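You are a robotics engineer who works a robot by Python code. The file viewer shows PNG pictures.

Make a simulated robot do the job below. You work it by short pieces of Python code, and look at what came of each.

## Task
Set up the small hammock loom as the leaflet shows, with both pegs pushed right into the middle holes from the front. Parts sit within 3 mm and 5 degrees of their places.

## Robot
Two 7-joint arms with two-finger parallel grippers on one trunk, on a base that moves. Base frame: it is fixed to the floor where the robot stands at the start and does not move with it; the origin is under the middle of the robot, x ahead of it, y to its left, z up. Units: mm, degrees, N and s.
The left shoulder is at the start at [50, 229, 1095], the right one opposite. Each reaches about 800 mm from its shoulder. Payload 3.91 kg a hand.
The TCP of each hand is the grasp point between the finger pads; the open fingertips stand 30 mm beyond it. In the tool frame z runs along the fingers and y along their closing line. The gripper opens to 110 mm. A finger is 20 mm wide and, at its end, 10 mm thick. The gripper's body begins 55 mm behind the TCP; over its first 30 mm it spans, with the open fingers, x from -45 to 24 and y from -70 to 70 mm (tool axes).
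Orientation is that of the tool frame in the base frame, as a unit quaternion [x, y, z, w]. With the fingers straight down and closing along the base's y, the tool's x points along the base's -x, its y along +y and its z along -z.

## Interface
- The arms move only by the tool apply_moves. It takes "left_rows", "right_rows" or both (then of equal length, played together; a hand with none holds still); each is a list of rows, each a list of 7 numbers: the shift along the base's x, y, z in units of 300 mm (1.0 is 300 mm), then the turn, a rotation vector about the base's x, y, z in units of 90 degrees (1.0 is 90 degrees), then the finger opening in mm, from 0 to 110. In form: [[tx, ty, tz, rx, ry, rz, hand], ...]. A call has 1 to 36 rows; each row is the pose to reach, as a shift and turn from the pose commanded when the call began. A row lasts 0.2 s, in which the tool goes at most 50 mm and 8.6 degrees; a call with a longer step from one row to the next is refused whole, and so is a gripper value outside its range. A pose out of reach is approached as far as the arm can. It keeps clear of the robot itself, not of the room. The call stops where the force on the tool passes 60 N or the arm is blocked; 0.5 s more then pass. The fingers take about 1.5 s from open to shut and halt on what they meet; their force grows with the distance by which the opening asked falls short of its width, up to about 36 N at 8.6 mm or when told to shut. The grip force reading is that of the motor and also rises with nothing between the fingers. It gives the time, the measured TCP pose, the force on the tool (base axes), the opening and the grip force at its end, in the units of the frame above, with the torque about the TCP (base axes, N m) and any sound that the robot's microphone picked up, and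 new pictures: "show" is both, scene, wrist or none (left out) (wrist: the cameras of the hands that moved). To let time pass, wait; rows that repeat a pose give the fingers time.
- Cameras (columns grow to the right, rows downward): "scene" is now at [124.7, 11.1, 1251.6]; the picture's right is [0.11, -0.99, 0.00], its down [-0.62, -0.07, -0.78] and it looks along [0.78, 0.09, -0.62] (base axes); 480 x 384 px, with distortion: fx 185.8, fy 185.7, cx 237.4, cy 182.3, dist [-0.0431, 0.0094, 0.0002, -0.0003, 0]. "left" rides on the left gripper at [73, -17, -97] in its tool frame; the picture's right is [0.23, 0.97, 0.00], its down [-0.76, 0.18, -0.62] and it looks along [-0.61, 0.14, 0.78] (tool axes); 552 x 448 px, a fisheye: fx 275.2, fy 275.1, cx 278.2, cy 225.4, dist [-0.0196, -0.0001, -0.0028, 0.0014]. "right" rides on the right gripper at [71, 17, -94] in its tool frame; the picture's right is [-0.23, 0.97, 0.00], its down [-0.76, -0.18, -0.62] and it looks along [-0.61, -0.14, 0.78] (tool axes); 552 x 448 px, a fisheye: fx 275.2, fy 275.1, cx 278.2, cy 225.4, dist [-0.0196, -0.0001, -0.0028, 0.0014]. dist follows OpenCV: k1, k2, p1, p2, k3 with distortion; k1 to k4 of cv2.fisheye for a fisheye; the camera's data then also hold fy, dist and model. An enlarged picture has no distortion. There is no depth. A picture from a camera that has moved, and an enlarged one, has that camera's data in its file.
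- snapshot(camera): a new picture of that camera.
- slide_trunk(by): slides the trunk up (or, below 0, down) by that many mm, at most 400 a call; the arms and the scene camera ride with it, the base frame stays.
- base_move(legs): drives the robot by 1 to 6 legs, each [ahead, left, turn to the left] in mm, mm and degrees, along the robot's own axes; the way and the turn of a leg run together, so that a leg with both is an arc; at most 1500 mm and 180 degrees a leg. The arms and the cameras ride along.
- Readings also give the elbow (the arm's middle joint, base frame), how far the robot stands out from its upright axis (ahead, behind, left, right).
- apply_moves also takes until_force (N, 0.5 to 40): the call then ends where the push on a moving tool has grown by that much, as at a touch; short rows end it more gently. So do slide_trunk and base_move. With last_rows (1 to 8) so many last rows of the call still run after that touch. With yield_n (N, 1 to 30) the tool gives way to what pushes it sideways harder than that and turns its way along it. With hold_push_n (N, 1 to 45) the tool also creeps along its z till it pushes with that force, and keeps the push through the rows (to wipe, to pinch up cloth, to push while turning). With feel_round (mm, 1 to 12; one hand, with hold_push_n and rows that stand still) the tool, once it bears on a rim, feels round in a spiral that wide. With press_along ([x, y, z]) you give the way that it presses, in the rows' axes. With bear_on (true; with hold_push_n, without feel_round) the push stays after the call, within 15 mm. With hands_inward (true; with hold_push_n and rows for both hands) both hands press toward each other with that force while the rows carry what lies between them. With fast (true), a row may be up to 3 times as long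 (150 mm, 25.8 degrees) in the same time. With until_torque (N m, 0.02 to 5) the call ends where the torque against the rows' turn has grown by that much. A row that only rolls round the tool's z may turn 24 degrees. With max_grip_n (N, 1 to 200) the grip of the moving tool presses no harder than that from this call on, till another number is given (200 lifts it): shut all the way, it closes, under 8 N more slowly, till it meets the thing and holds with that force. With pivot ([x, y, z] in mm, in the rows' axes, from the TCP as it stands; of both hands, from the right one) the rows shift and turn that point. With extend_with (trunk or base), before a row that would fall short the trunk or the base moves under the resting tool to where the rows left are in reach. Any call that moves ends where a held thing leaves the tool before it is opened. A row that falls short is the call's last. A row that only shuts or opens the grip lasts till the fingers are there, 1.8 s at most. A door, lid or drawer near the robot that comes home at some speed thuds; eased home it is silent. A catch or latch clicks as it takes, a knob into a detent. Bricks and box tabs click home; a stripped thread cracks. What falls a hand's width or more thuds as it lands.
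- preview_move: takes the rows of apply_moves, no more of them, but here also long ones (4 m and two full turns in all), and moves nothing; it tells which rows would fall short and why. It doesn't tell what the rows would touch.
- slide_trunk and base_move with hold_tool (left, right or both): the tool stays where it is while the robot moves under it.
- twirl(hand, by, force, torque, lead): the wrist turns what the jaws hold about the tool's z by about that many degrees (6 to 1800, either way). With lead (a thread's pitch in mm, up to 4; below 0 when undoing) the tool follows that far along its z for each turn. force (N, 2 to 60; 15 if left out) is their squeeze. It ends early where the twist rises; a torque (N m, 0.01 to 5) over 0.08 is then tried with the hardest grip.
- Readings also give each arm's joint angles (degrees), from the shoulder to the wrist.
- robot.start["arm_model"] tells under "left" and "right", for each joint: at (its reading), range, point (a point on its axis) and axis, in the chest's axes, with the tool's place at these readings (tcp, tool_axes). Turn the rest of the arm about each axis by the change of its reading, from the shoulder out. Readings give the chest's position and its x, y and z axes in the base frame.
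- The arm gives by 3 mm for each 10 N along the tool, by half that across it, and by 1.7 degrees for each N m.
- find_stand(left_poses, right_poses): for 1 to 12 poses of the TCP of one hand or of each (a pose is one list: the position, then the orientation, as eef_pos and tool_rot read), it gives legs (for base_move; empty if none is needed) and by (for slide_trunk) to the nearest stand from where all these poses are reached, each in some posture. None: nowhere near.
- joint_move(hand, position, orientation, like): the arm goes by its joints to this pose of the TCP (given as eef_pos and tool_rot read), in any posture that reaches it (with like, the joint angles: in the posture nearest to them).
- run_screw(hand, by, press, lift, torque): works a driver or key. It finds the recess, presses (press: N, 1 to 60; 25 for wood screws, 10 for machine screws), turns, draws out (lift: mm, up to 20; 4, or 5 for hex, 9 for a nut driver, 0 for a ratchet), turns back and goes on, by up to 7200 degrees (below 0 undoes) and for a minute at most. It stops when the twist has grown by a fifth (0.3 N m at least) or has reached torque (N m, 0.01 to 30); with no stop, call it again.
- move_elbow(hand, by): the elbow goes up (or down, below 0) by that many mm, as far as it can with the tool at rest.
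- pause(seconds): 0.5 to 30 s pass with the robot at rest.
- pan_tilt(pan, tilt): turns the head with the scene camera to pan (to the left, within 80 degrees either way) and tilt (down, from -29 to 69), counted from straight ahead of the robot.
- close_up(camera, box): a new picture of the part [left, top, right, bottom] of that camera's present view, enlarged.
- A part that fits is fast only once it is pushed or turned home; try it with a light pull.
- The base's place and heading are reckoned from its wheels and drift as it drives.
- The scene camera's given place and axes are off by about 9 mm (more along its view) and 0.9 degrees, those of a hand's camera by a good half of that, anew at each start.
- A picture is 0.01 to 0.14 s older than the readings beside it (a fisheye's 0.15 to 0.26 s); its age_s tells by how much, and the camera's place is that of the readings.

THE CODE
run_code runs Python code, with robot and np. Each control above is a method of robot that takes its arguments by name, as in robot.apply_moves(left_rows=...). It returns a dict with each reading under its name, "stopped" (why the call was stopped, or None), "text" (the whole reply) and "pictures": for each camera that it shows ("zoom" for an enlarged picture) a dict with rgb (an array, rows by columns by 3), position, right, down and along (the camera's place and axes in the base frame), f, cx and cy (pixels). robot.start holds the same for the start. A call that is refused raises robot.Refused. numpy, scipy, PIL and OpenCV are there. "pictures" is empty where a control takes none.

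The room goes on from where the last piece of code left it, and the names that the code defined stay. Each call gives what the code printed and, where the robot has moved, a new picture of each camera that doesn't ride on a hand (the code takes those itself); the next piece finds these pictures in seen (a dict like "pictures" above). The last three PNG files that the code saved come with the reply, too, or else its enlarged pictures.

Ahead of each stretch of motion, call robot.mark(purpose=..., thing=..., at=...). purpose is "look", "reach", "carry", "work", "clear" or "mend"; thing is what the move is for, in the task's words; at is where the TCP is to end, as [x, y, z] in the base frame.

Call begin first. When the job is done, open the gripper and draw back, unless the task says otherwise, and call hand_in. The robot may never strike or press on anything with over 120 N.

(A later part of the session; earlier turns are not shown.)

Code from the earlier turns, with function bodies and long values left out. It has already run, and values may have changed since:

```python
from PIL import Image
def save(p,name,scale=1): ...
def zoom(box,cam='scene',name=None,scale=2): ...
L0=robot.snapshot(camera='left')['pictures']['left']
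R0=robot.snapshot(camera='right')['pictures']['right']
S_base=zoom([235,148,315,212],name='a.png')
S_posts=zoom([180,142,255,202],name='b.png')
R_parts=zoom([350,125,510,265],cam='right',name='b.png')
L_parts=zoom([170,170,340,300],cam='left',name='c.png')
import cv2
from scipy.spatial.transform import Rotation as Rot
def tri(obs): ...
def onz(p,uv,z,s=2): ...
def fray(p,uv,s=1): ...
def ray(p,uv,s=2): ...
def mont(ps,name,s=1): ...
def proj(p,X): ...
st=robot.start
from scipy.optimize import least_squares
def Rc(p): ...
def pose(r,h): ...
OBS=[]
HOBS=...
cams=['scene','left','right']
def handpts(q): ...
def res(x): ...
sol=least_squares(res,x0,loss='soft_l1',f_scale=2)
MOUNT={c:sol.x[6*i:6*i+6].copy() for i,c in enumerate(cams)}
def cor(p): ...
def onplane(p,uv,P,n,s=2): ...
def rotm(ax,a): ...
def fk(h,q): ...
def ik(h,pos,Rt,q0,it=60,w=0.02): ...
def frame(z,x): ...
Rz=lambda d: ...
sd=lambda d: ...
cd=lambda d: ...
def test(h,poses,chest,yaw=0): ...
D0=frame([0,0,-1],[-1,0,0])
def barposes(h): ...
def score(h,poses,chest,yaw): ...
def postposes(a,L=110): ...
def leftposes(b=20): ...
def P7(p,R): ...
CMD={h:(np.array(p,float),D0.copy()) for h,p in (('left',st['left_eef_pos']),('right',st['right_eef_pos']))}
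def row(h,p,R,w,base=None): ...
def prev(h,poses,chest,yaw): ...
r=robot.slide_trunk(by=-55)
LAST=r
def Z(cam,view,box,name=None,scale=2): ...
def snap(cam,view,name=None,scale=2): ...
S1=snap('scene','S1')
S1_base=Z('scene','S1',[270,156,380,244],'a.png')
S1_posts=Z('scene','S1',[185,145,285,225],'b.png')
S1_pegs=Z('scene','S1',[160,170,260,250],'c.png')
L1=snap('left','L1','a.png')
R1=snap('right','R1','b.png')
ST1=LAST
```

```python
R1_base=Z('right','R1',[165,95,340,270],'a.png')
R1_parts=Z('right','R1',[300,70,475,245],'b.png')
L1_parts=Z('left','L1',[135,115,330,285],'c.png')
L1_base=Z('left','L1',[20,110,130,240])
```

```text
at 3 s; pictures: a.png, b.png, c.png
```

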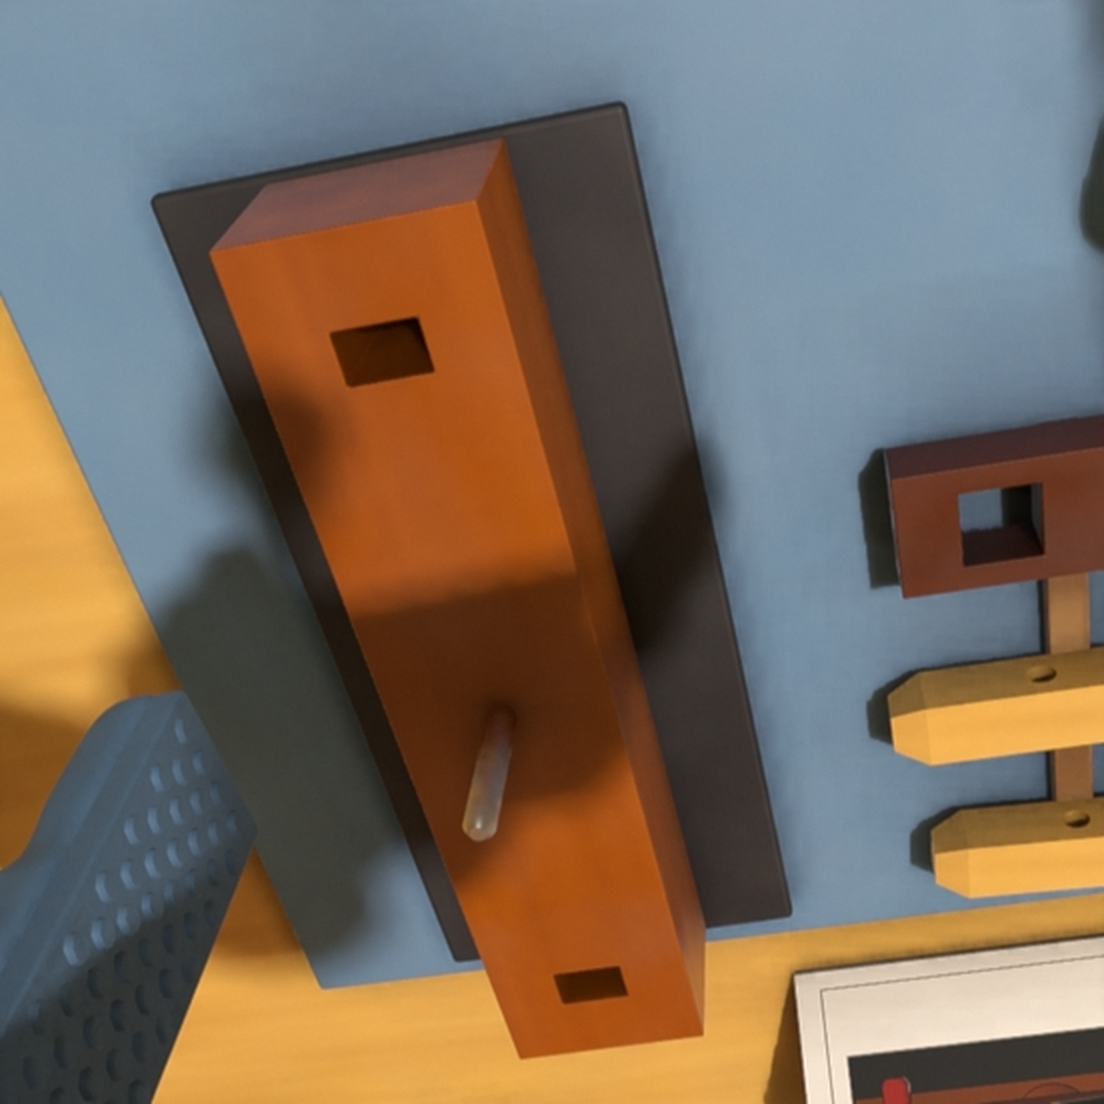

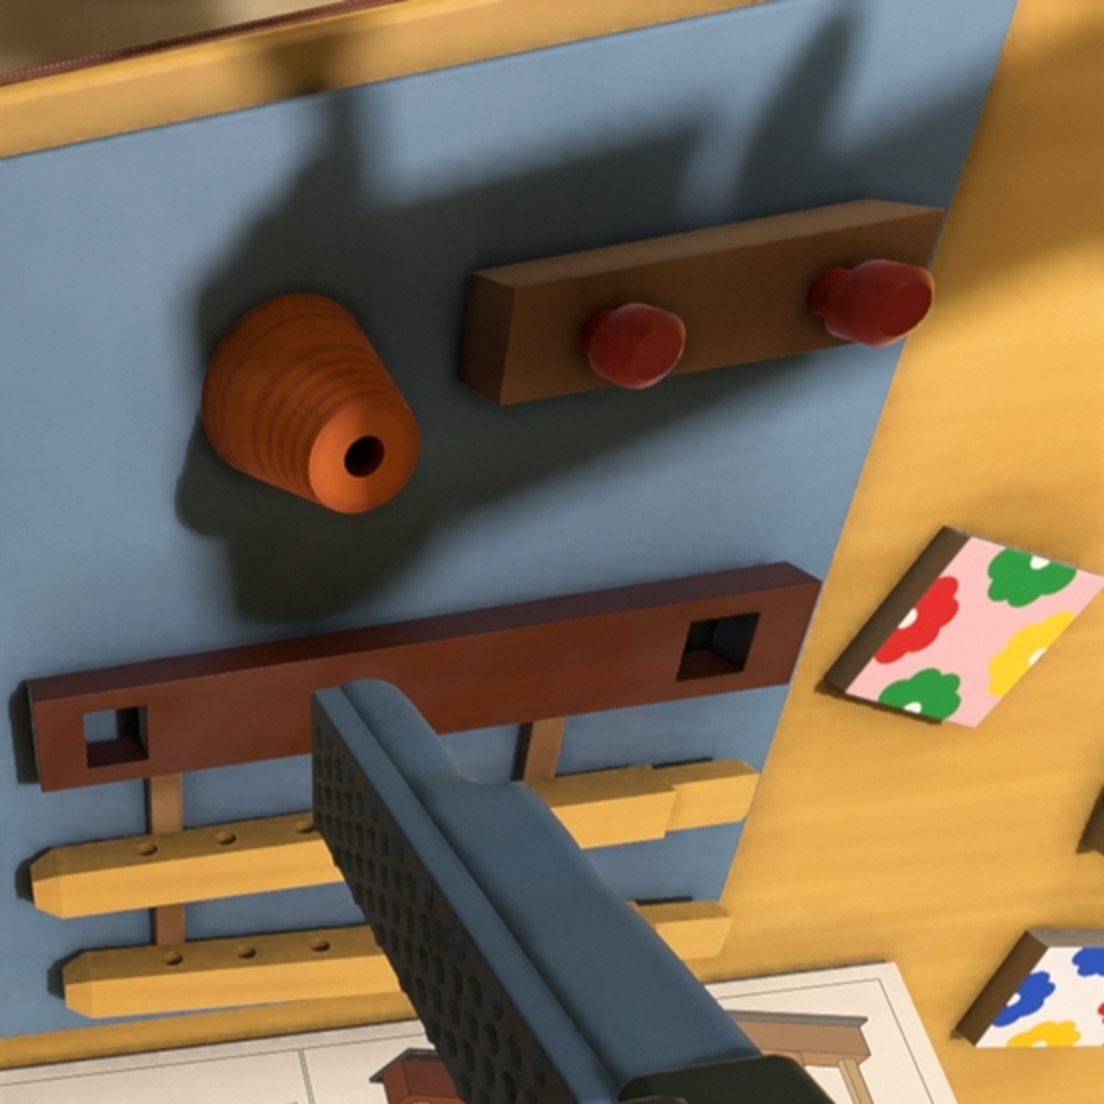

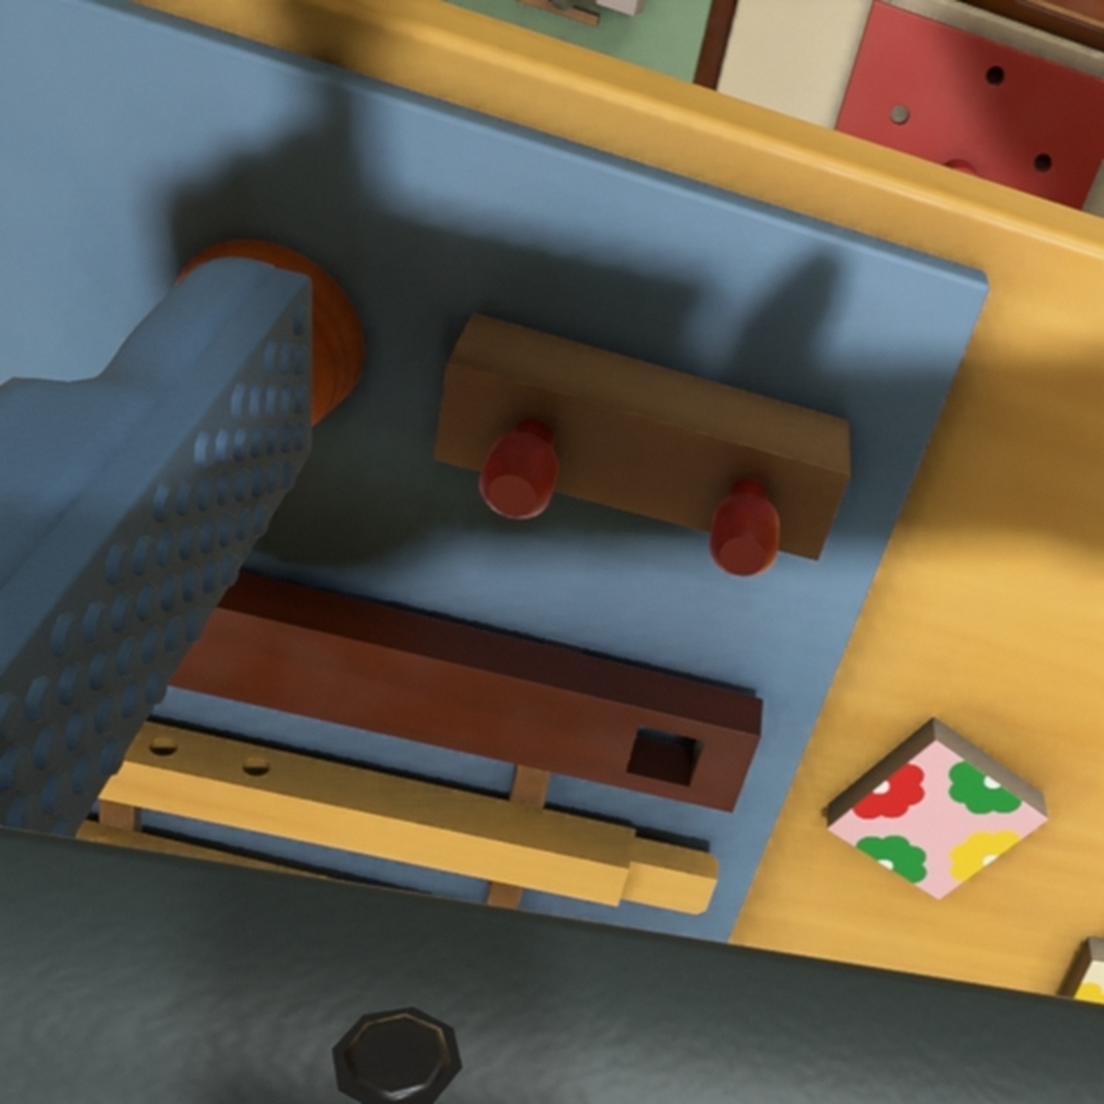

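```python
from scipy.sparse import lil_matrix
NOM={'left':(np.array([73.3,-17,-97.]),None),'right':(np.array([70.8,16.7,-94.3]),None)}
for h,p in (('left',L0),('right',R0)):
    sg=1 if h=='left' else -1
    M=np.array([[0.227*sg,-0.761,-0.6077],[0.9739,0.1774*sg,0.1416*sg],[0,-0.624,0.7814]]);U,_,Vt=np.linalg.svd(M);NOM[h]=(NOM[h][0],U@Vt)
VIEW={}
def reg(v,r,ep=1): VIEW[v]={'ep':ep,'left':pose(r,'left'),'right':pose(r,'right'),'r':r}
for v in ('S0','L0','R0'): reg(v,st,0)
for v in ('S1','L1','R1'): reg(v,ST1)
def add(p,d,s=2,h=None):
    for k,uv in d.items(): (OBS if h is None else HOBS).append((p,k,uv,s,h))
add(S_base,{'b_fl':(404,68),'b_fr':(581,79)})
add(S_posts,{'h1_mid':(642,362),'h1_low':(549,353),'h2_mid':(652,265),'h2_low':(564,254),'Ash_n':(153,293),'Ash_f':(172,258),'Bsh_n':(198,192),'Bsh_f':(216,161),'br_nl':(696,472),'br_nr':(773,479),'br_fr':(781,437),'br_fl':(708,430)})
add(L_parts,{'br_nr':(139,636),'br_nl':(205,651),'br_fl':(200,693),'br_fr':(133,680),'bl_nr':(726,761),'bl_nl':(786,774)})
add(R_parts,{'bl_nr':(602,601),'bl_nl':(656,593),'bl_fl':(641,633),'bl_fr':(588,640),'bar_fl':(675,642)})
add(S1_base,{'b_nl':(396,554),'b_nr':(634,580),'b_fl':(281,53),'b_fr':(440,65),'m1_nl':(455,502),'m1_nr':(536,510),'m1_fr':(525,476),'m1_fl':(446,467),'m2_nl':(345,104),'m2_nr':(404,109),'m2_fr':(399,90),'m2_fl':(340,85),'pin_top':(465,141)})
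add(S1_posts,{'h1_top':(770,373),'h1_mid':(679,364),'h1_low':(589,354.5),'h2_top':(754,274.5),'h2_mid':(670,264),'h2_low':(588,253.5),'Ash_n':(213,292),'Ash_f':(228,259),'Bsh_n':(243,191),'Bsh_f':(256,163),
'bar_nl':(58,418),'bar_fl':(95,350),'bar_nr':(891,515),'bar_fr':(890,437),'bl_nl':(116,410),'bl_nr':(184,418),'bl_fr':(203,375),'bl_fl':(137,368),'br_nl':(759,484),'br_nr':(833,492),'br_fr':(834,445),'br_fl':(762,437),'cone_top':(547,532.5)})
add(S1_pegs,{'peg1_top':(481,324),'peg2_top':(257,297),'blk_nl':(167,409),'blk_nr':(568,462),'blk_fr':(593,380),'blk_fl':(212,332)})
add(R1_base,{'b_nl':(476,201),'b_nr':(211,252),'b_fl':(703,1035),'b_fr':(521,1058),'m1_nl':(418,316),'m1_nr':(330,332),'m1_fr':(348,387),'m1_fl':(434,372),'m2_nl':(619,966),'m2_nr':(553,975),'m2_fr':(563,1004),'m2_fl':(628,996),'pin_top':(479,828),
'bar_nr':(892,478),'bar_fr':(903,598),'br_nr':(958,492),'br_nl':(1043,481),'br_fl':(1045,555),'br_fr':(963,566),'h1_top':(1042,674),'h2_top':(1076,819.5)})
add(R1_parts,{'cone_top':(364,456),'peg1_top':(654,348),'peg2_top':(903,303),'blk_nr':(514,289),'blk_fr':(500,405),'blk_nl':(944,210),'bar_nl':(821,582),'bar_fl':(789,682),'bl_nr':(692,622),'bl_nl':(760,612),'bl_fl':(743,672),'bl_fr':(676,682),
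'h1_mid':(225,838),'h2_mid':(246,952),'h2_low':(319,945),'Ash_n':(675,788),'Ash_f':(664,837)})
add(L1_parts,{'peg1_top':(516,496),'peg2_top':(744,555),'blk_nr':(448,364),'blk_fr':(435,459),'blk_nl':(850,473),'blk_fl':(818,560),'bar_nl':(761,736),'bar_fl':(733,811),'bl_nr':(638,727),'bl_nl':(704,740),'bl_fl':(690,786),'bl_fr':(626,773),'h1_mid':(163,746),'h1_low':(256,765.5),'Ash_n':(629,867),'Ash_f':(618,906)})
def BA(verbose=True):
    global MOUNT,PT,VD,HP,EP
    cnt={}
    for o in OBS: cnt.setdefault(o[1],set()).add(o[0]['view'])
    names=[k for k in cnt if len(cnt[k])>1];al=[o for o in OBS if o[1] in names]+HOBS
    views=sorted({o[0]['view'] for o in al});hk=list(handpts(np.zeros(10)))
    N=len(al);O=np.zeros((N,3));RR=np.zeros((N,3,3));Dd=np.zeros((N,3));W=np.zeros(N);vi=np.zeros(N,int);ci=np.zeros(N,int);pi=np.zeros(N,int);own=np.zeros(N,bool);ish=np.zeros(N,bool);e0=np.zeros(N,bool)
    for i,(p,k,uv,s,h) in enumerate(al):
        O[i]=p['position'];RR[i]=Rc(p);Dd[i]=fray(p,uv,s);W[i]=1/np.hypot(1.3/(p['f']*s),0.0004);vi[i]=views.index(p['view']);ci[i]=cams.index(p['cam'])
        if h is None: pi[i]=names.index(k);e0[i]=VIEW[p['view']]['ep']==0
        else:
            ish[i]=True;pi[i]=len(names)+hk.index(k);W[i]=1/0.003
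            if h==p['cam']: own[i]=True;O[i],RR[i]=NOM[h]
            else: t,R=VIEW[p['view']][h];O[i]=R.T@(O[i]-t);RR[i]=R.T@RR[i]
    nv=len(views)
    def f(x):
        M=x[:18].reshape(3,6);q=x[18:28];E=x[28:31];V=x[31:31+6*nv].reshape(-1,6);X=np.vstack([x[31+6*nv:].reshape(-1,3),np.array(list(handpts(q).values()))])
        m=M[ci]+V[vi]*(~own)[:,None];P=X[pi].copy();P[e0]=(P[e0]-[140,105,0])@Rz(E[2]).T+[140+E[0],105+E[1],0]
        c=np.einsum('nji,nj->ni',RR,P-O)-m[:,:3];c=Rot.from_rotvec(np.radians(m[:,3:])).inv().apply(c);c/=np.linalg.norm(c,axis=1)[:,None]
        return np.r_[((c-Dd)*W[:,None]).ravel(),(M/np.array([[6,6,12,.6,.6,.6],[3.5,3.5,9,.35,.35,.35],[3.5,3.5,9,.35,.35,.35]])).ravel(),(q[7]-10)/.5,(q[8]-55.5)/.7,(q[9]-30)/.3,E/[2,2,.2],(V/[.7,.7,.7,.08,.08,.08]).ravel()]
    x0=np.r_[np.concatenate([MOUNT[c] for c in cams]),sol.x[18:28],np.zeros(3+6*nv),np.concatenate([tri([(cor(o[0]),np.array(o[2])*2/o[3]) for o in OBS if o[1]==k])[0] for k in names])]
    s_=least_squares(f,x0,loss='soft_l1',f_scale=1.5,x_scale='jac',max_nfev=60);x=s_.x
    MOUNT={c:x[6*i:6*i+6].copy() for i,c in enumerate(cams)};PT=dict(zip(names,x[31+6*nv:].reshape(-1,3)));VD=dict(zip(views,x[31:31+6*nv].reshape(-1,6)));HP=handpts(x[18:28]);EP=x[28:31]
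    rr=np.linalg.norm(f(x)[:3*N].reshape(-1,3),axis=1)
    print('cost',s_.cost,N,'epoch',EP,'hand',x[18:28]);print(MOUNT);print([(o[0]['view'],o[1],round(float(e),1)) for o,e in zip(al,rr) if e>3])
    if verbose:
        for v in views: print(v,VD[v])
        for k in names: print(k,PT[k])
def cor(p):
    q=dict(p);m=MOUNT[p['cam']]+(VD.get(p['view'],0) if 'VD' in globals() else 0);R0_=Rc(p);q['position']=p['position']+R0_@m[:3];R=R0_@Rot.from_rotvec(np.radians(m[3:])).as_matrix()
    q['right'],q['down'],q['along']=R.T;return q
BA()
```

```text
cost 43.41786966953695 216 epoch [-1.07 -1.04  0.03] hand [ 23.78  46.03  25.27 -64.57  24.97   6.65 -88.62   9.92  56.03  30.  ]
{'scene': array([-1.27, 11.26, -6.06,  0.38,  0.35,  0.31]), 'left': array([-2.67,  1.79,  1.92, -0.64,  0.31, -0.44]), 'right': array([  1.4 ,  -1.35, -16.35,   0.38,  -0.14,   0.05])}
[]
L0 [ 0.31  0.54 -0.32 -0.06  0.02  0.01]
L1 [-0.46 -0.43  0.01  0.02  0.01  0.  ]
R0 [ 0.47 -0.    0.33 -0.02  0.02  0.05]
R1 [ 0.38 -0.05  0.09  0.03  0.   -0.02]
S0 [-0.   -0.26 -0.28 -0.   -0.02  0.  ]
S1 [-0.02  0.37  0.26  0.01  0.03  0.  ]
b_nl [545.52 -31.87 870.2 ]
b_nr [542.4  -91.36 870.29]
m1_nl [566.03 -52.42 870.04]
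m1_nr [564.61 -72.94 870.71]
m1_fr [577.19 -73.62 870.92]
m1_fl [578.77 -53.22 870.23]
m2_nl [766.3  -62.71 870.13]
m2_nr [764.6  -83.34 870.74]
m2_fr [776.62 -83.93 871.39]
m2_fl [778.88 -63.39 870.43]
pl_nl [545.71  -1.72 815.94]
pl_nr [ 539.39 -121.09  816.51]
pl_fl [802.53 -15.24 818.59]
mat_fr [ 805.58 -189.88  809.54]
pin_top [671.8  -68.27 918.91]
cone_top [570.42 138.56 891.01]
peg1_top [567.32 217.09 873.84]
peg2_top [570.61 276.95 874.31]
blk_nr [551.41 193.46 842.37]
blk_nl [558.31 302.9  842.38]
blk_fr [580.66 191.73 842.54]
bar_nr [643.57  43.65 838.37]
bar_fr [678.96  41.54 838.73]
h1_top [718.88  76.85 829.09]
h2_top [775.05  81.72 829.08]
bar_nl [661.12 299.05 837.91]
mat_nl [510.22 330.7  809.12]
b_fl [801.42 -45.19 869.62]
b_fr [ 797.51 -104.52  870.56]
h1_mid [719.71 106.68 830.02]
h1_low [721.2  136.66 830.23]
h2_mid [778.4  111.65 829.07]
h2_low [781.07 141.34 829.71]
Ash_n [730.96 266.2  838.31]
Ash_f [751.43 265.61 838.64]
Bsh_n [801.64 272.32 834.02]
Bsh_f [819.11 270.85 836.04]
br_nl [653.    81.83 838.96]
br_nr [651.07  60.1  839.3 ]
br_fr [673.26  58.8  838.47]
br_fl [675.31  80.69 837.87]
bl_nr [665.2  259.8  838.86]
bl_nl [666.63 281.64 838.53]
bl_fl [687.59 280.68 838.64]
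bl_fr [686.37 258.9  838.78]
bar_fl [695.57 296.87 838.52]
blk_fl [587.43 300.89 842.7 ]
at 3 s; pictures: none, as the robot has not moved
```

```python
S1_leaf=Z('scene','S1',[180,75,310,179],'a.png')
zt=838.6
print('B near edge',[onz(cor(S1_posts),uv,zt) for uv in((243,191),(852,263))],'far',[onz(cor(S1_posts),uv,zt) for uv in((256,163),(858,230))])
print('B R1',[onz(cor(R1_base),uv,zt) for uv in((966,856),(972,898))])
print('A near edge',[onz(cor(S1_posts),uv,zt) for uv in((213,292),(880,362))],'far',[onz(cor(S1_posts),uv,zt) for uv in((228,259),(881,324))])
print('A R1',[onz(cor(R1_base),uv,zt) for uv in((924,709),(931,765))])
print('leaflet',onz(cor(R1_base),(794,975),806),onz(cor(R1_parts),(893,962),806),onz(cor(S1_base),(180,130),806))
```

```text
B near edge [array([795.07, 270.29, 838.6 ]), array([771.94,  48.71, 838.6 ])] far [array([814.84, 269.74, 838.6 ]), array([793.03,  45.59, 838.6 ])]
B R1 [array([773.98,  45.8 , 838.6 ]), array([791.6 ,  45.34, 838.6 ])]
A near edge [array([731.36, 266.35, 838.6 ]), array([716.28,  42.37, 838.6 ])] far [array([751.27, 265.76, 838.6 ]), array([737.09,  40.81, 838.6 ])]
A R1 [array([716.61,  41.33, 838.6 ]), array([736.85,  40.34, 838.6 ])]
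leaflet [841.99 -22.11 806.  ] [868.85 395.01 806.  ] [839.35 -22.02 806.  ]
at 3 s; pictures: a.png
```

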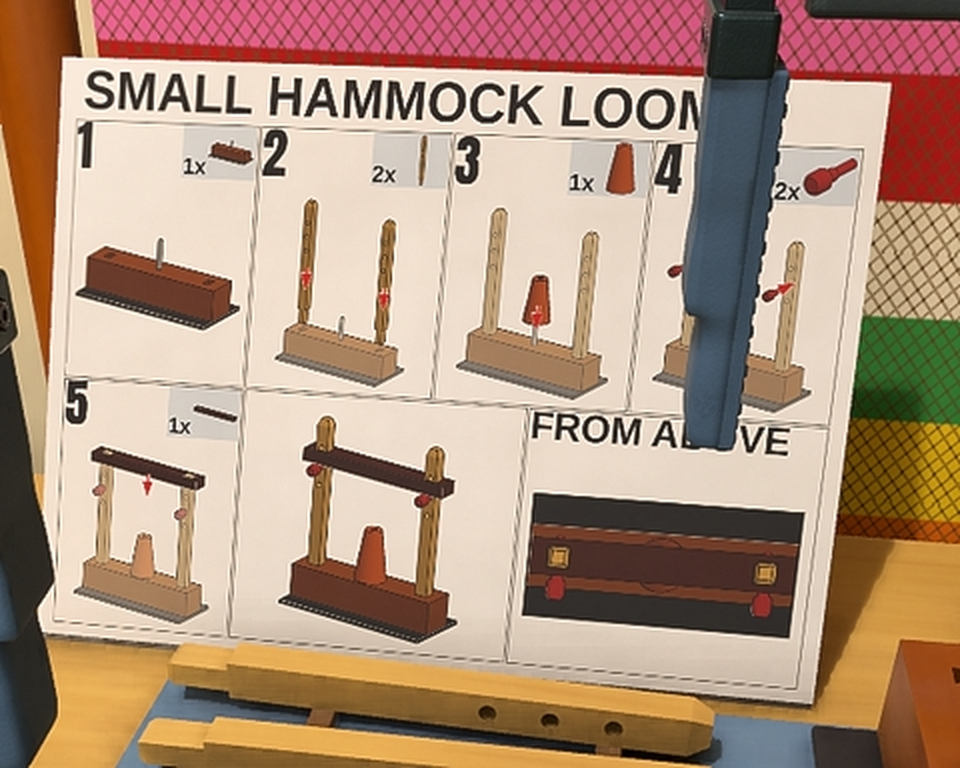

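```python
from scipy.interpolate import CubicSpline, PchipInterpolator
print('leaflet top right',onplane(cor(S1_leaf),(891,84),[840,-22,806],Rz(-3.7)[:,1]))
def path(h,wps,v=42,wv=7.8,n=None,start=None,w0=None):
    p0,R0_=start or CMD[h];w0=WID[h] if w0 is None else w0
    K=[np.r_[p0,0,0,0,w0]]+[np.r_[p,np.degrees(Rot.from_matrix(R@R0_.T).as_rotvec()),w] for p,R,w in wps];K=np.array(K,float)
    cost=lambda K:np.maximum(np.maximum(np.linalg.norm(np.diff(K[:,:3],axis=0),axis=1)/v,np.linalg.norm(np.diff(K[:,3:6],axis=0),axis=1)/wv),1e-6)
    t=np.r_[0,np.cumsum(cost(K))];S=PchipInterpolator(t,K)(np.linspace(0,t[-1],400));s=np.r_[0,np.cumsum(cost(S))]
    if n is None: n=max(1,int(np.ceil(s[-1]+1.2)))
    wt=np.ones(n)
    if n>=3: wt[0]=.5;wt[-1]=.4
    u=np.cumsum(wt)/wt.sum()*s[-1];Q=np.stack([np.interp(u,s,S[:,j]) for j in range(7)],1)
    return [(q[:3],Rot.from_rotvec(np.radians(q[3:6])).as_matrix()@R0_,float(np.clip(q[6],0,110))) for q in Q]
WID={'left':110,'right':110}
CMD={'left':(np.array([450.2,273.9,1074.0]),D0.copy()),'right':(np.array([548.6,21.6,1100.4]),D0.copy())}
CHEST=np.array([140.5,104.3,1039.6])
def brief(r,h):
    p,R=pose(r,h);print(h,'stopped:',r['stopped'],'pos',p,'d',p-CMD[h][0],'drot',np.degrees(Rot.from_matrix(R@CMD[h][1].T).as_rotvec()),'F',r[h+'_wrist_force'],'M',r[h+'_moment'],'w',r[h+'_width'],r[h+'_finger_force'],'\n  q',r[h+'_joint angles'],'elbow',r[h+'_elbow'],'chest',r['chest position'],'fk',fk(h,r[h+'_joint angles'])[0]+CHEST,'t',r['time_s'])
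    for l in r['text'].split('\n'):
        if not l.startswith(('left_','right_','time_s','trunk','robot x','stands','chest','head')): print('  >',l)
def play(h,P,**kw):
    global LAST
    r=robot.apply_moves(**{h+'_rows':[row(h,*q) for q in P]},**kw);LAST=r
    CMD[h]=(np.array(P[-1][0]),P[-1][1]);WID[h]=P[-1][2];brief(r,h)
    if r['stopped'] or any(k in kw for k in ('hold_push_n','yield_n')): CMD[h]=(pose(r,h)[0],CMD[h][1] if 'yield_n' not in kw and np.allclose(P[0][1],P[-1][1],atol=1e-3) else pose(r,h)[1])
    return r
def pv(h,P): 
    t=robot.preview_move(**{h+'_rows':[row(h,*q) for q in P]})['text'];print(len(P),'rows:',t);return 'every row is in reach' in t
A_=40;LG=118
def postgrasp(sh,hd):
    Y=Rz(hd);Pc=np.array(sh)-LG*Y[:,1];R=Y@frame([0,sd(A_),-cd(A_)],[0,1,0]);return Pc-19*R[:,2],R
gB,RgB=postgrasp([805,270,828.8],-5.7);print(gB)
pre=gB+[-3,-22,55]
P=path('right',[(pre,RgB,44)])
if pv('right',P+[(gB,RgB,44)]):
    robot.mark(purpose='reach',thing='first post',at=gB.tolist())
    r=play('right',P);reg('R2',r);reg('S2',r);R2=snap('right','R2','a.png')
```

```text
leaflet top right [ 993.81  -31.95 1063.62]
[792.07 140.43 843.35]
16 rows: every row is in reach
right stopped: None pos [788.9 117.9 898. ] d [-0.17 -0.53 -0.35] drot [0.09 0.27 0.19] F [0.8, 0.1, 0.1] M [0.02, 0.01, 0.0] w 45.5 0.0 
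  q [89.2, 3.4, -85.7, 30.7, -59.1, 71.0, -62.7] elbow [500.9, -122.6, 1034.9] chest [140.4, 104.7, 1039.6] fk [788.22 117.93 897.58] t 6.4
  > right joints allow a turn about the tool's z of: [240.0, -110.0]
at 6 s; pictures: scene, a.png
```

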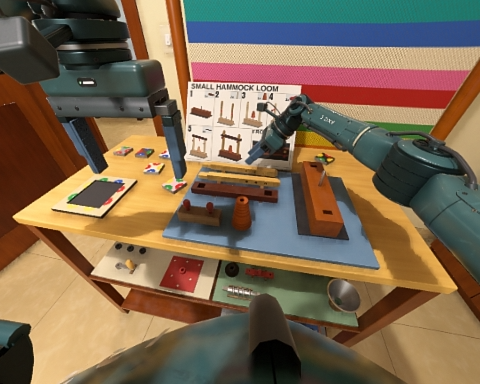

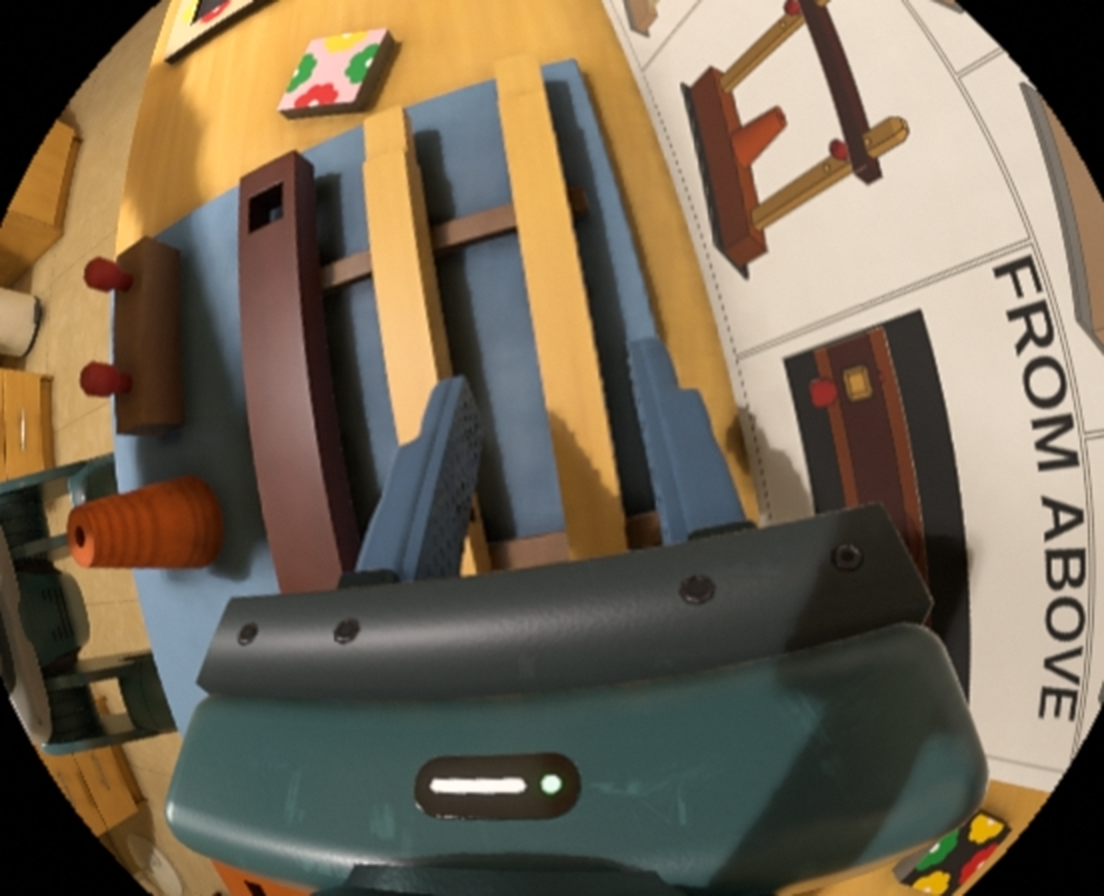

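```python
def over(p,name,points=(),lines=(),s=2,gain=1.0):
    q=cor(p);im=cv2.resize(p['rgb'],None,fx=s,fy=s,interpolation=cv2.INTER_CUBIC)
    if gain!=1: im=(255*(im/255.)**(1/gain)).astype(np.uint8)
    f=lambda X:(proj(q,np.array(X,float))+.5)*s-.5
    for X in points:
        u=f(X)[0]
        if np.abs(u).max()<5000: cv2.circle(im,tuple(int(v*16) for v in u),2*16,(0,255,0),-1,cv2.LINE_AA,4)
    for L in lines:
        L=np.array(L,float);L=np.vstack([np.linspace(a,b,12) for a,b in zip(L[:-1],L[1:])]);u=f(L)
        cv2.polylines(im,[np.round(np.clip(u,-9000,9000)*16).astype(np.int32)],False,(0,255,255),1,cv2.LINE_AA,4)
    if name: Image.fromarray(im).save(name)
    return im
def Zat(full,X,half,name=None,scale=2):
    q=cor(full)
    if q.get('model')=='radial':
        c=Rc(q).T@(np.array(X)-q['position']);K=np.array([[q['f'],0,q['cx']],[0,q['fy'],q['cy']],[0,0,1]])
        u=cv2.projectPoints(c[None],np.zeros(3),np.zeros(3),K,np.array(q['dist']))[0][0,0];hy=half*.8
    else: u=proj(q,np.array(X,float))[0];hy=half
    H,W=full['rgb'].shape[:2];u=np.clip(u,[half,hy],[W-half,H-hy])
    return Z(full['cam'],full['view'],[u[0]-half,u[1]-hy,u[0]+half,u[1]+hy],name,scale)
def rect(c,hd,a,b):
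    Y=Rz(hd);return [np.array(c)+Y@[sx*a,sy*b,0] for sx,sy in((1,1),(1,-1),(-1,-1),(-1,1),(1,1))]
topB=rect(np.array([805,270,838.6])-111*Rz(-5.7)[:,1],-5.7,10,111);topA=rect(np.array([741.3,266,838.6])-111*Rz(-3.7)[:,1],-3.7,10,111)
R2a=Z('right','R2',[110,20,370,280]);over(R2a,'a.png',[v for k,v in PT.items() if k[:2]!='Bs'],[topA,topB])
R2b=Z('right','R2',[25,60,150,295]);over(R2b,'b.png',PT.values())
S2=snap('scene','S2');S2a=Z('scene','S2',[230,85,350,181],'c.png')
```

```text
at 6 s; pictures: a.png, b.png, c.png
```

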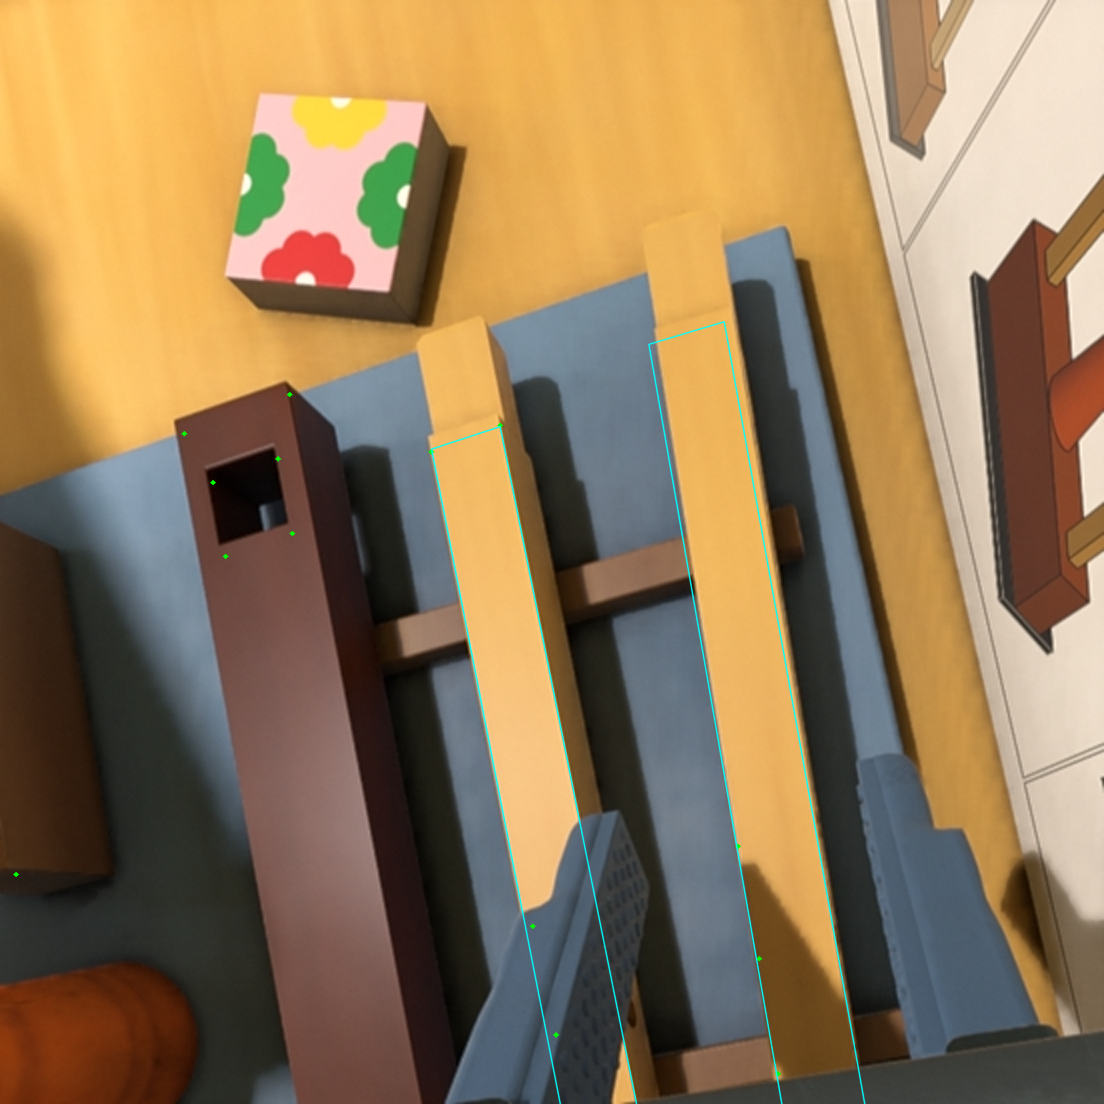

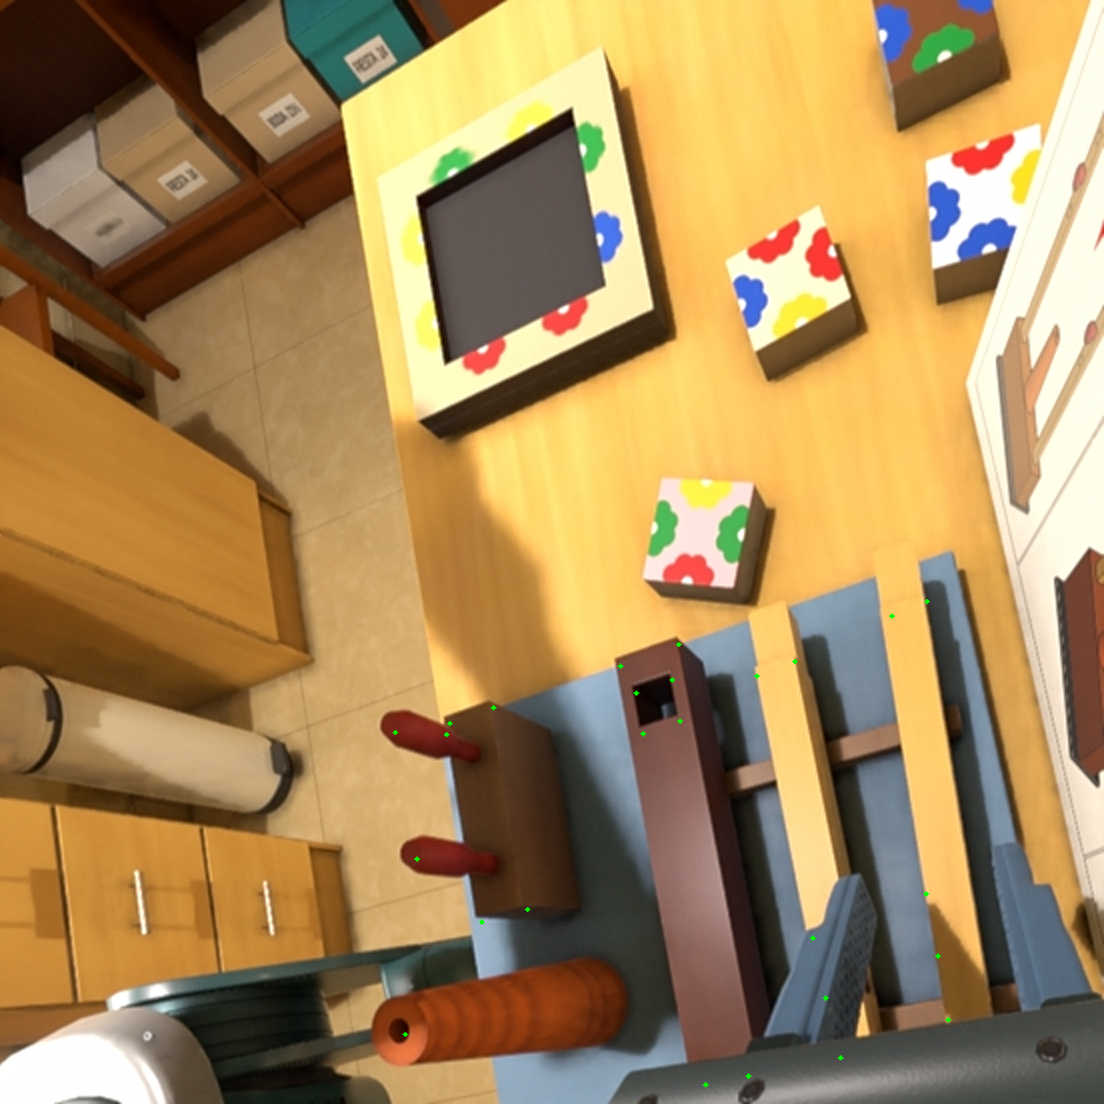

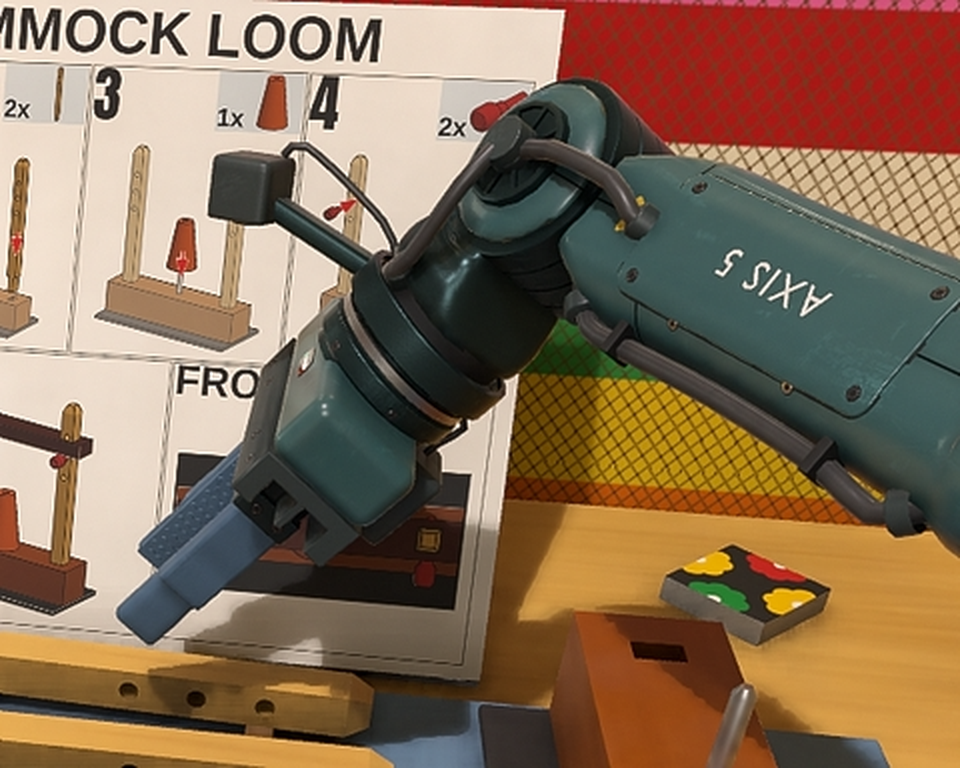

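```python
add(R2a,{'bar_nl':(175,420),'bar_fl':(285,381),'bl_nl':(205,467),'bl_fl':(274,445),'bl_fr':(288,523),'bl_nr':(219,546),'Ash_n':(428,438),'Ash_f':(499,415),'Bsh_n':(654,333),'Bsh_f':(732,311)})
add(R2b,{'cone_top':(399,1030),'blk_fl':(490,702),'blk_fr':(524,907),'blk_nr':(478,917)})
BA()
```

```text
cost 51.49953140306255 230 epoch [-1.18 -1.18  0.03] hand [ 23.89  46.01  25.26 -64.52  25.17   6.58 -88.57   9.92  55.99  29.92]
{'scene': array([-1.05, 11.55, -5.92,  0.49,  0.27,  0.3 ]), 'left': array([-2.74,  1.55,  1.95, -0.76,  0.37, -0.48]), 'right': array([  1.15,  -1.61, -16.31,   0.25,  -0.01,   0.02])}
[]
L0 [ 0.28  0.44 -0.37 -0.05  0.02  0.02]
L1 [-0.3  -0.29 -0.09  0.01  0.02 -0.  ]
R0 [ 0.42 -0.01  0.4  -0.    0.    0.08]
R1 [ 0.58  0.11 -0.05  0.03  0.    0.01]
R2 [ 0.04  0.5   0.45 -0.03  0.05 -0.06]
S0 [ 0.13 -0.11 -0.27 -0.   -0.02  0.  ]
S1 [-0.15  0.21  0.24  0.01  0.03  0.  ]
b_nl [546.34 -31.35 870.36]
b_nr [543.3  -90.85 870.37]
m1_nl [566.88 -51.87 870.21]
m1_nr [565.49 -72.41 870.85]
m1_fr [578.07 -73.07 871.08]
m1_fl [579.62 -52.66 870.42]
m2_nl [767.35 -61.95 870.59]
m2_nr [765.67 -82.59 871.18]
m2_fr [777.71 -83.18 871.84]
m2_fl [779.94 -62.62 870.91]
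pl_nl [546.6   -1.13 816.1 ]
pl_nr [ 540.42 -120.56  816.54]
pl_fl [803.75 -14.36 819.07]
mat_fr [ 807.15 -189.15  809.77]
pin_top [672.58 -67.65 919.29]
cone_top [570.9  139.12 891.5 ]
peg1_top [567.83 217.69 874.29]
peg2_top [571.02 277.56 874.85]
blk_nr [552.06 194.1  842.7 ]
blk_nl [558.75 303.52 842.92]
blk_fr [581.22 192.34 843.04]
bar_nr [644.4   44.34 838.76]
bar_fr [679.82  42.27 839.17]
h1_top [719.76  77.66 829.61]
h2_top [776.01  82.61 829.68]
bar_nl [661.29 299.71 839.04]
mat_nl [510.69 331.3  809.61]
b_fl [802.55 -44.4  870.09]
b_fr [ 798.7  -103.78  870.97]
h1_mid [720.59 107.5  830.53]
h1_low [722.07 137.48 830.75]
h2_mid [779.34 112.54 829.67]
h2_low [781.97 142.26 830.35]
Ash_n [731.69 267.17 839.06]
Ash_f [752.2  266.44 839.2 ]
Bsh_n [797.03 271.59 838.25]
Bsh_f [817.58 270.69 837.84]
br_nl [653.79  82.54 839.4 ]
br_nr [651.89  60.81 839.72]
br_fr [674.11  59.53 838.91]
br_fl [676.12  81.42 838.34]
bl_nr [665.56 260.49 839.72]
bl_nl [667.05 282.48 839.47]
bl_fl [688.4  281.67 839.18]
bl_fr [686.95 259.68 839.42]
bar_fl [696.2  297.76 839.21]
blk_fl [588.08 301.59 843.03]
at 6 s; pictures: none, as the robot has not moved
```

```python
e=[onz(cor(R2a),uv,839.2) for uv in((654,333),(732,311),(778,1073),(857,1062))];print(e)
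sh=(e[0]+e[1])/2;lo=(e[2]+e[3])/2;hdB=-np.degrees(np.arctan2(sh[0]-lo[0],sh[1]-lo[1]));sh[2]=829.3;print(sh,hdB)
gB,RgB=postgrasp(sh,hdB);print(gB)
assert abs(hdB+5.9)<0.7
P=path('right',[(gB,RgB,42)],v=20)
r=play('right',P)
if not r['stopped'] and np.linalg.norm(r['right_wrist_force'])<4:
    r=play('right',[(gB,RgB,0)])
reg('R3',r);reg('S3',r);R3=snap('right','R3','a.png');S3a=Z('scene','S3',[225,105,345,201],'b.png')
```

```text
[array([797.09, 270.97, 839.2 ]), array([817.37, 268.66, 839.2 ]), array([777.11,  82.4 , 839.2 ]), array([796.45,  80.27, 839.2 ])]
[807.23 269.82 829.3 ] -6.192269840089255
[793.18 140.37 843.85]
right stopped: None pos [791.9 140.1 843.9] d [-1.28 -0.27  0.05] drot [-0.02  0.19  0.23] F [0.6, -0.3, 0.2] M [0.04, 0.02, -0.03] w 42.5 0.1 
  q [84.4, -5.2, -85.3, 17.1, -59.3, 69.3, -69.9] elbow [495.5, -77.0, 1012.5] chest [140.4, 104.5, 1039.6] fk [792.89 139.99 843.63] t 7.9
  > right joints allow a turn about the tool's z of: [240.0, -100.0]
right stopped: None pos [794.8 139.8 844. ] d [ 1.62 -0.57  0.15] drot [-0.06  0.24  0.32] F [-0.9, 0.2, -0.2] M [0.0, -0.04, 0.0] w 19.6 35.5 
  q [84.5, -5.1, -85.3, 17.3, -59.4, 69.3, -69.7] elbow [496.6, -76.5, 1012.2] chest [140.5, 104.5, 1039.5] fk [793.07 139.77 844.61] t 8.6
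  > right joints allow a turn about the tool's z of: [240.0, -100.0]
at 9 s; pictures: scene, a.png, b.png
```

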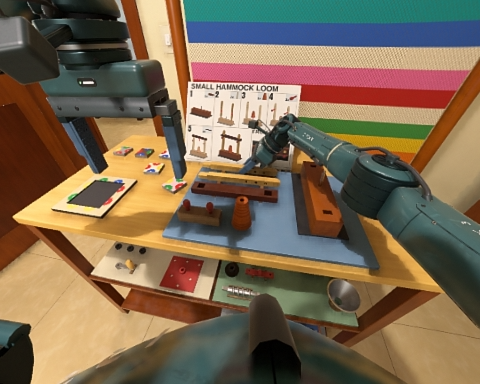

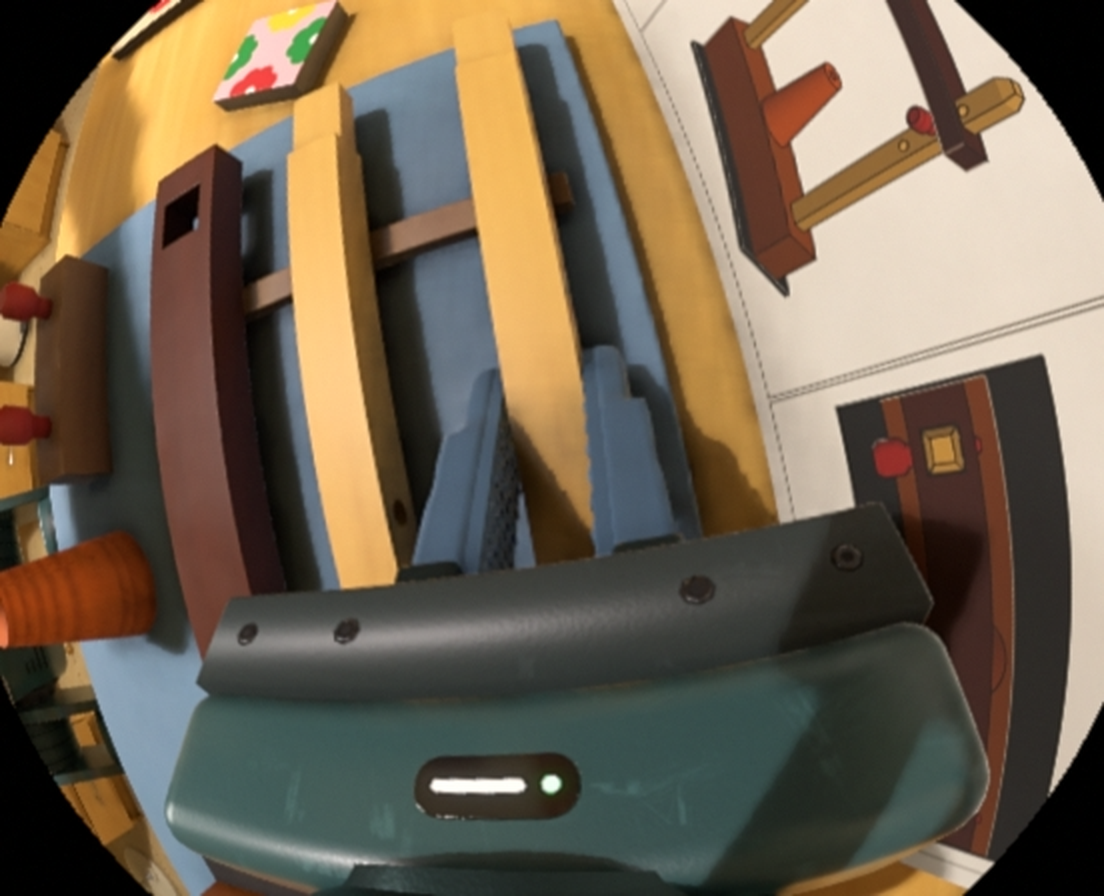

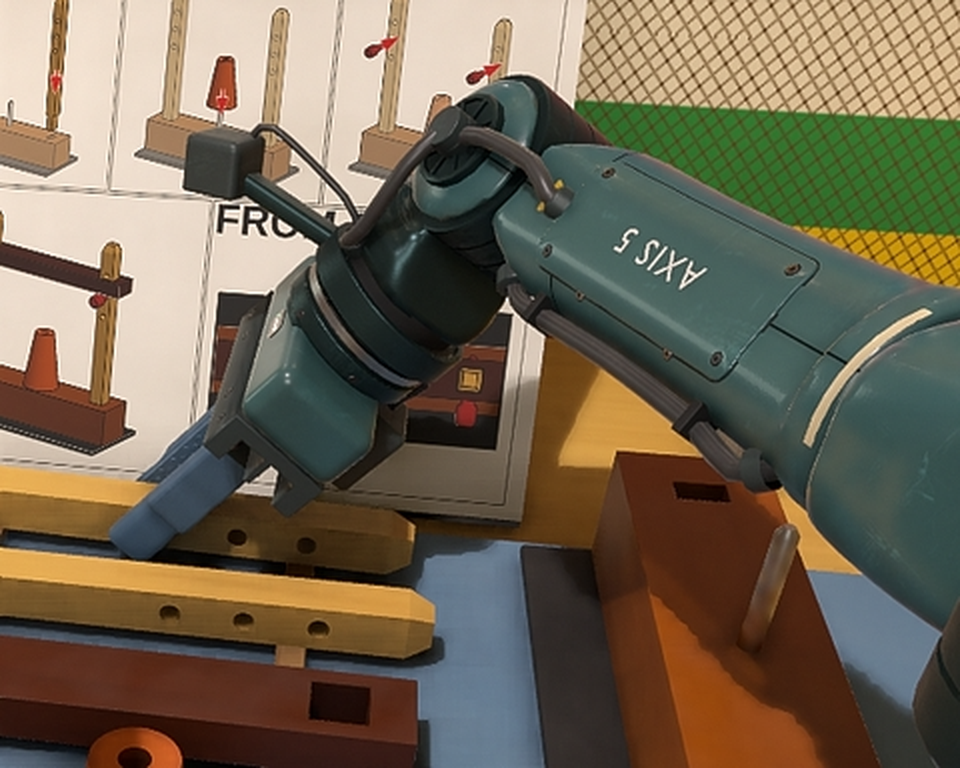

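```python
def mort(i): return np.mean([PT[f'm{i}_{c}'] for c in('nl','nr','fl','fr')],0)
def heading(): d=mort(2)-mort(1);return np.degrees(np.arctan2(d[1],d[0]))
HD=heading();YB=Rz(HD);print(mort(1),mort(2),HD)
u_t=np.array([-cd(A_),0,-sd(A_)]);sh_t=np.array([0,0,19.])-LG*u_t
Rf=YB@frame([cd(A_),0,-sd(A_)],[0,0,-1])
hov2=mort(2)+[0,0,40]-Rf@sh_t;print(hov2)
def slerp(Ra,Rb,t): return Rot.from_rotvec(t*Rot.from_matrix(Rb@Ra.T).as_rotvec()).as_matrix()@Ra
nl=np.cross([27,417,0],[154,-10,258]);nl=-nl/np.linalg.norm(nl);leaf=lambda X:(np.array(X)-[841,-22,806])@nl
P=path('right',[(gB+[-6,-4,45],RgB,0),(np.array([755,50,1040]),slerp(RgB,Rf,.55),0),(hov2+[0,8,18],slerp(RgB,Rf,.98),0),(hov2,Rf,0)])
for p,R,w in P:
    tip=p+R@(sh_t-30*u_t);top=p+R@(sh_t+240*u_t);print(np.round(p),np.round(tip),np.round(top),round(leaf(tip)),round(leaf(top)))
pv('right',P)
```

```text
[572.52 -62.5  870.64] [772.67 -72.58 871.13] -2.8840839181056763
[ 758.13  -71.85 1041.34]
[791. 139. 864.] [808. 298. 850.] [779.  30. 850.] 68 78
[785. 133. 904.] [801. 293. 889.] [773.  24. 890.] 94 104
[777. 123. 941.] [785. 282. 916.] [773.  13. 934.] 121 125
[772. 114. 965.] [769. 270. 927.] [777.   3. 967.] 140 139
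[768. 105. 982.] [756. 258. 931.] [781.  -4. 994.] 152 149
[764.  97. 996.] [745. 243. 932.] [ 785.  -10. 1018.] 162 158
[ 761.   89. 1008.] [736. 228. 931.] [ 788.  -14. 1040.] 168 166
[ 759.   80. 1018.] [729. 210. 928.] [ 791.  -17. 1060.] 172 174
[ 757.   71. 1027.] [724. 191. 925.] [ 793.  -20. 1079.] 173 181
[ 756.   61. 1034.] [721. 169. 920.] [ 795.  -22. 1096.] 172 189
[ 755.   50. 1040.] [721. 146. 915.] [ 796.  -25. 1111.] 168 195
[ 755.   37. 1044.] [723. 119. 910.] [ 796.  -29. 1124.] 162 201
[ 756.   22. 1048.] [727.  91. 906.] [ 795.  -33. 1135.] 155 208
[ 756.    7. 1052.] [733.  62. 902.] [ 794.  -38. 1146.] 146 214
[ 757.   -9. 1055.] [741.  32. 900.] [ 791.  -44. 1154.] 137 221
[ 757.  -27. 1057.] [750.   1. 899.] [ 786.  -51. 1161.] 127 228
[ 758.  -45. 1059.] [760. -31. 899.] [ 781.  -59. 1166.] 117 234
[ 758.  -66. 1057.] [770. -64. 896.] [ 774.  -69. 1166.] 105 239
[ 758.  -72. 1041.] [773. -73. 881.] [ 773.  -73. 1151.] 94 233
19 rows: every row is in reach
at 9 s; pictures: scene
```

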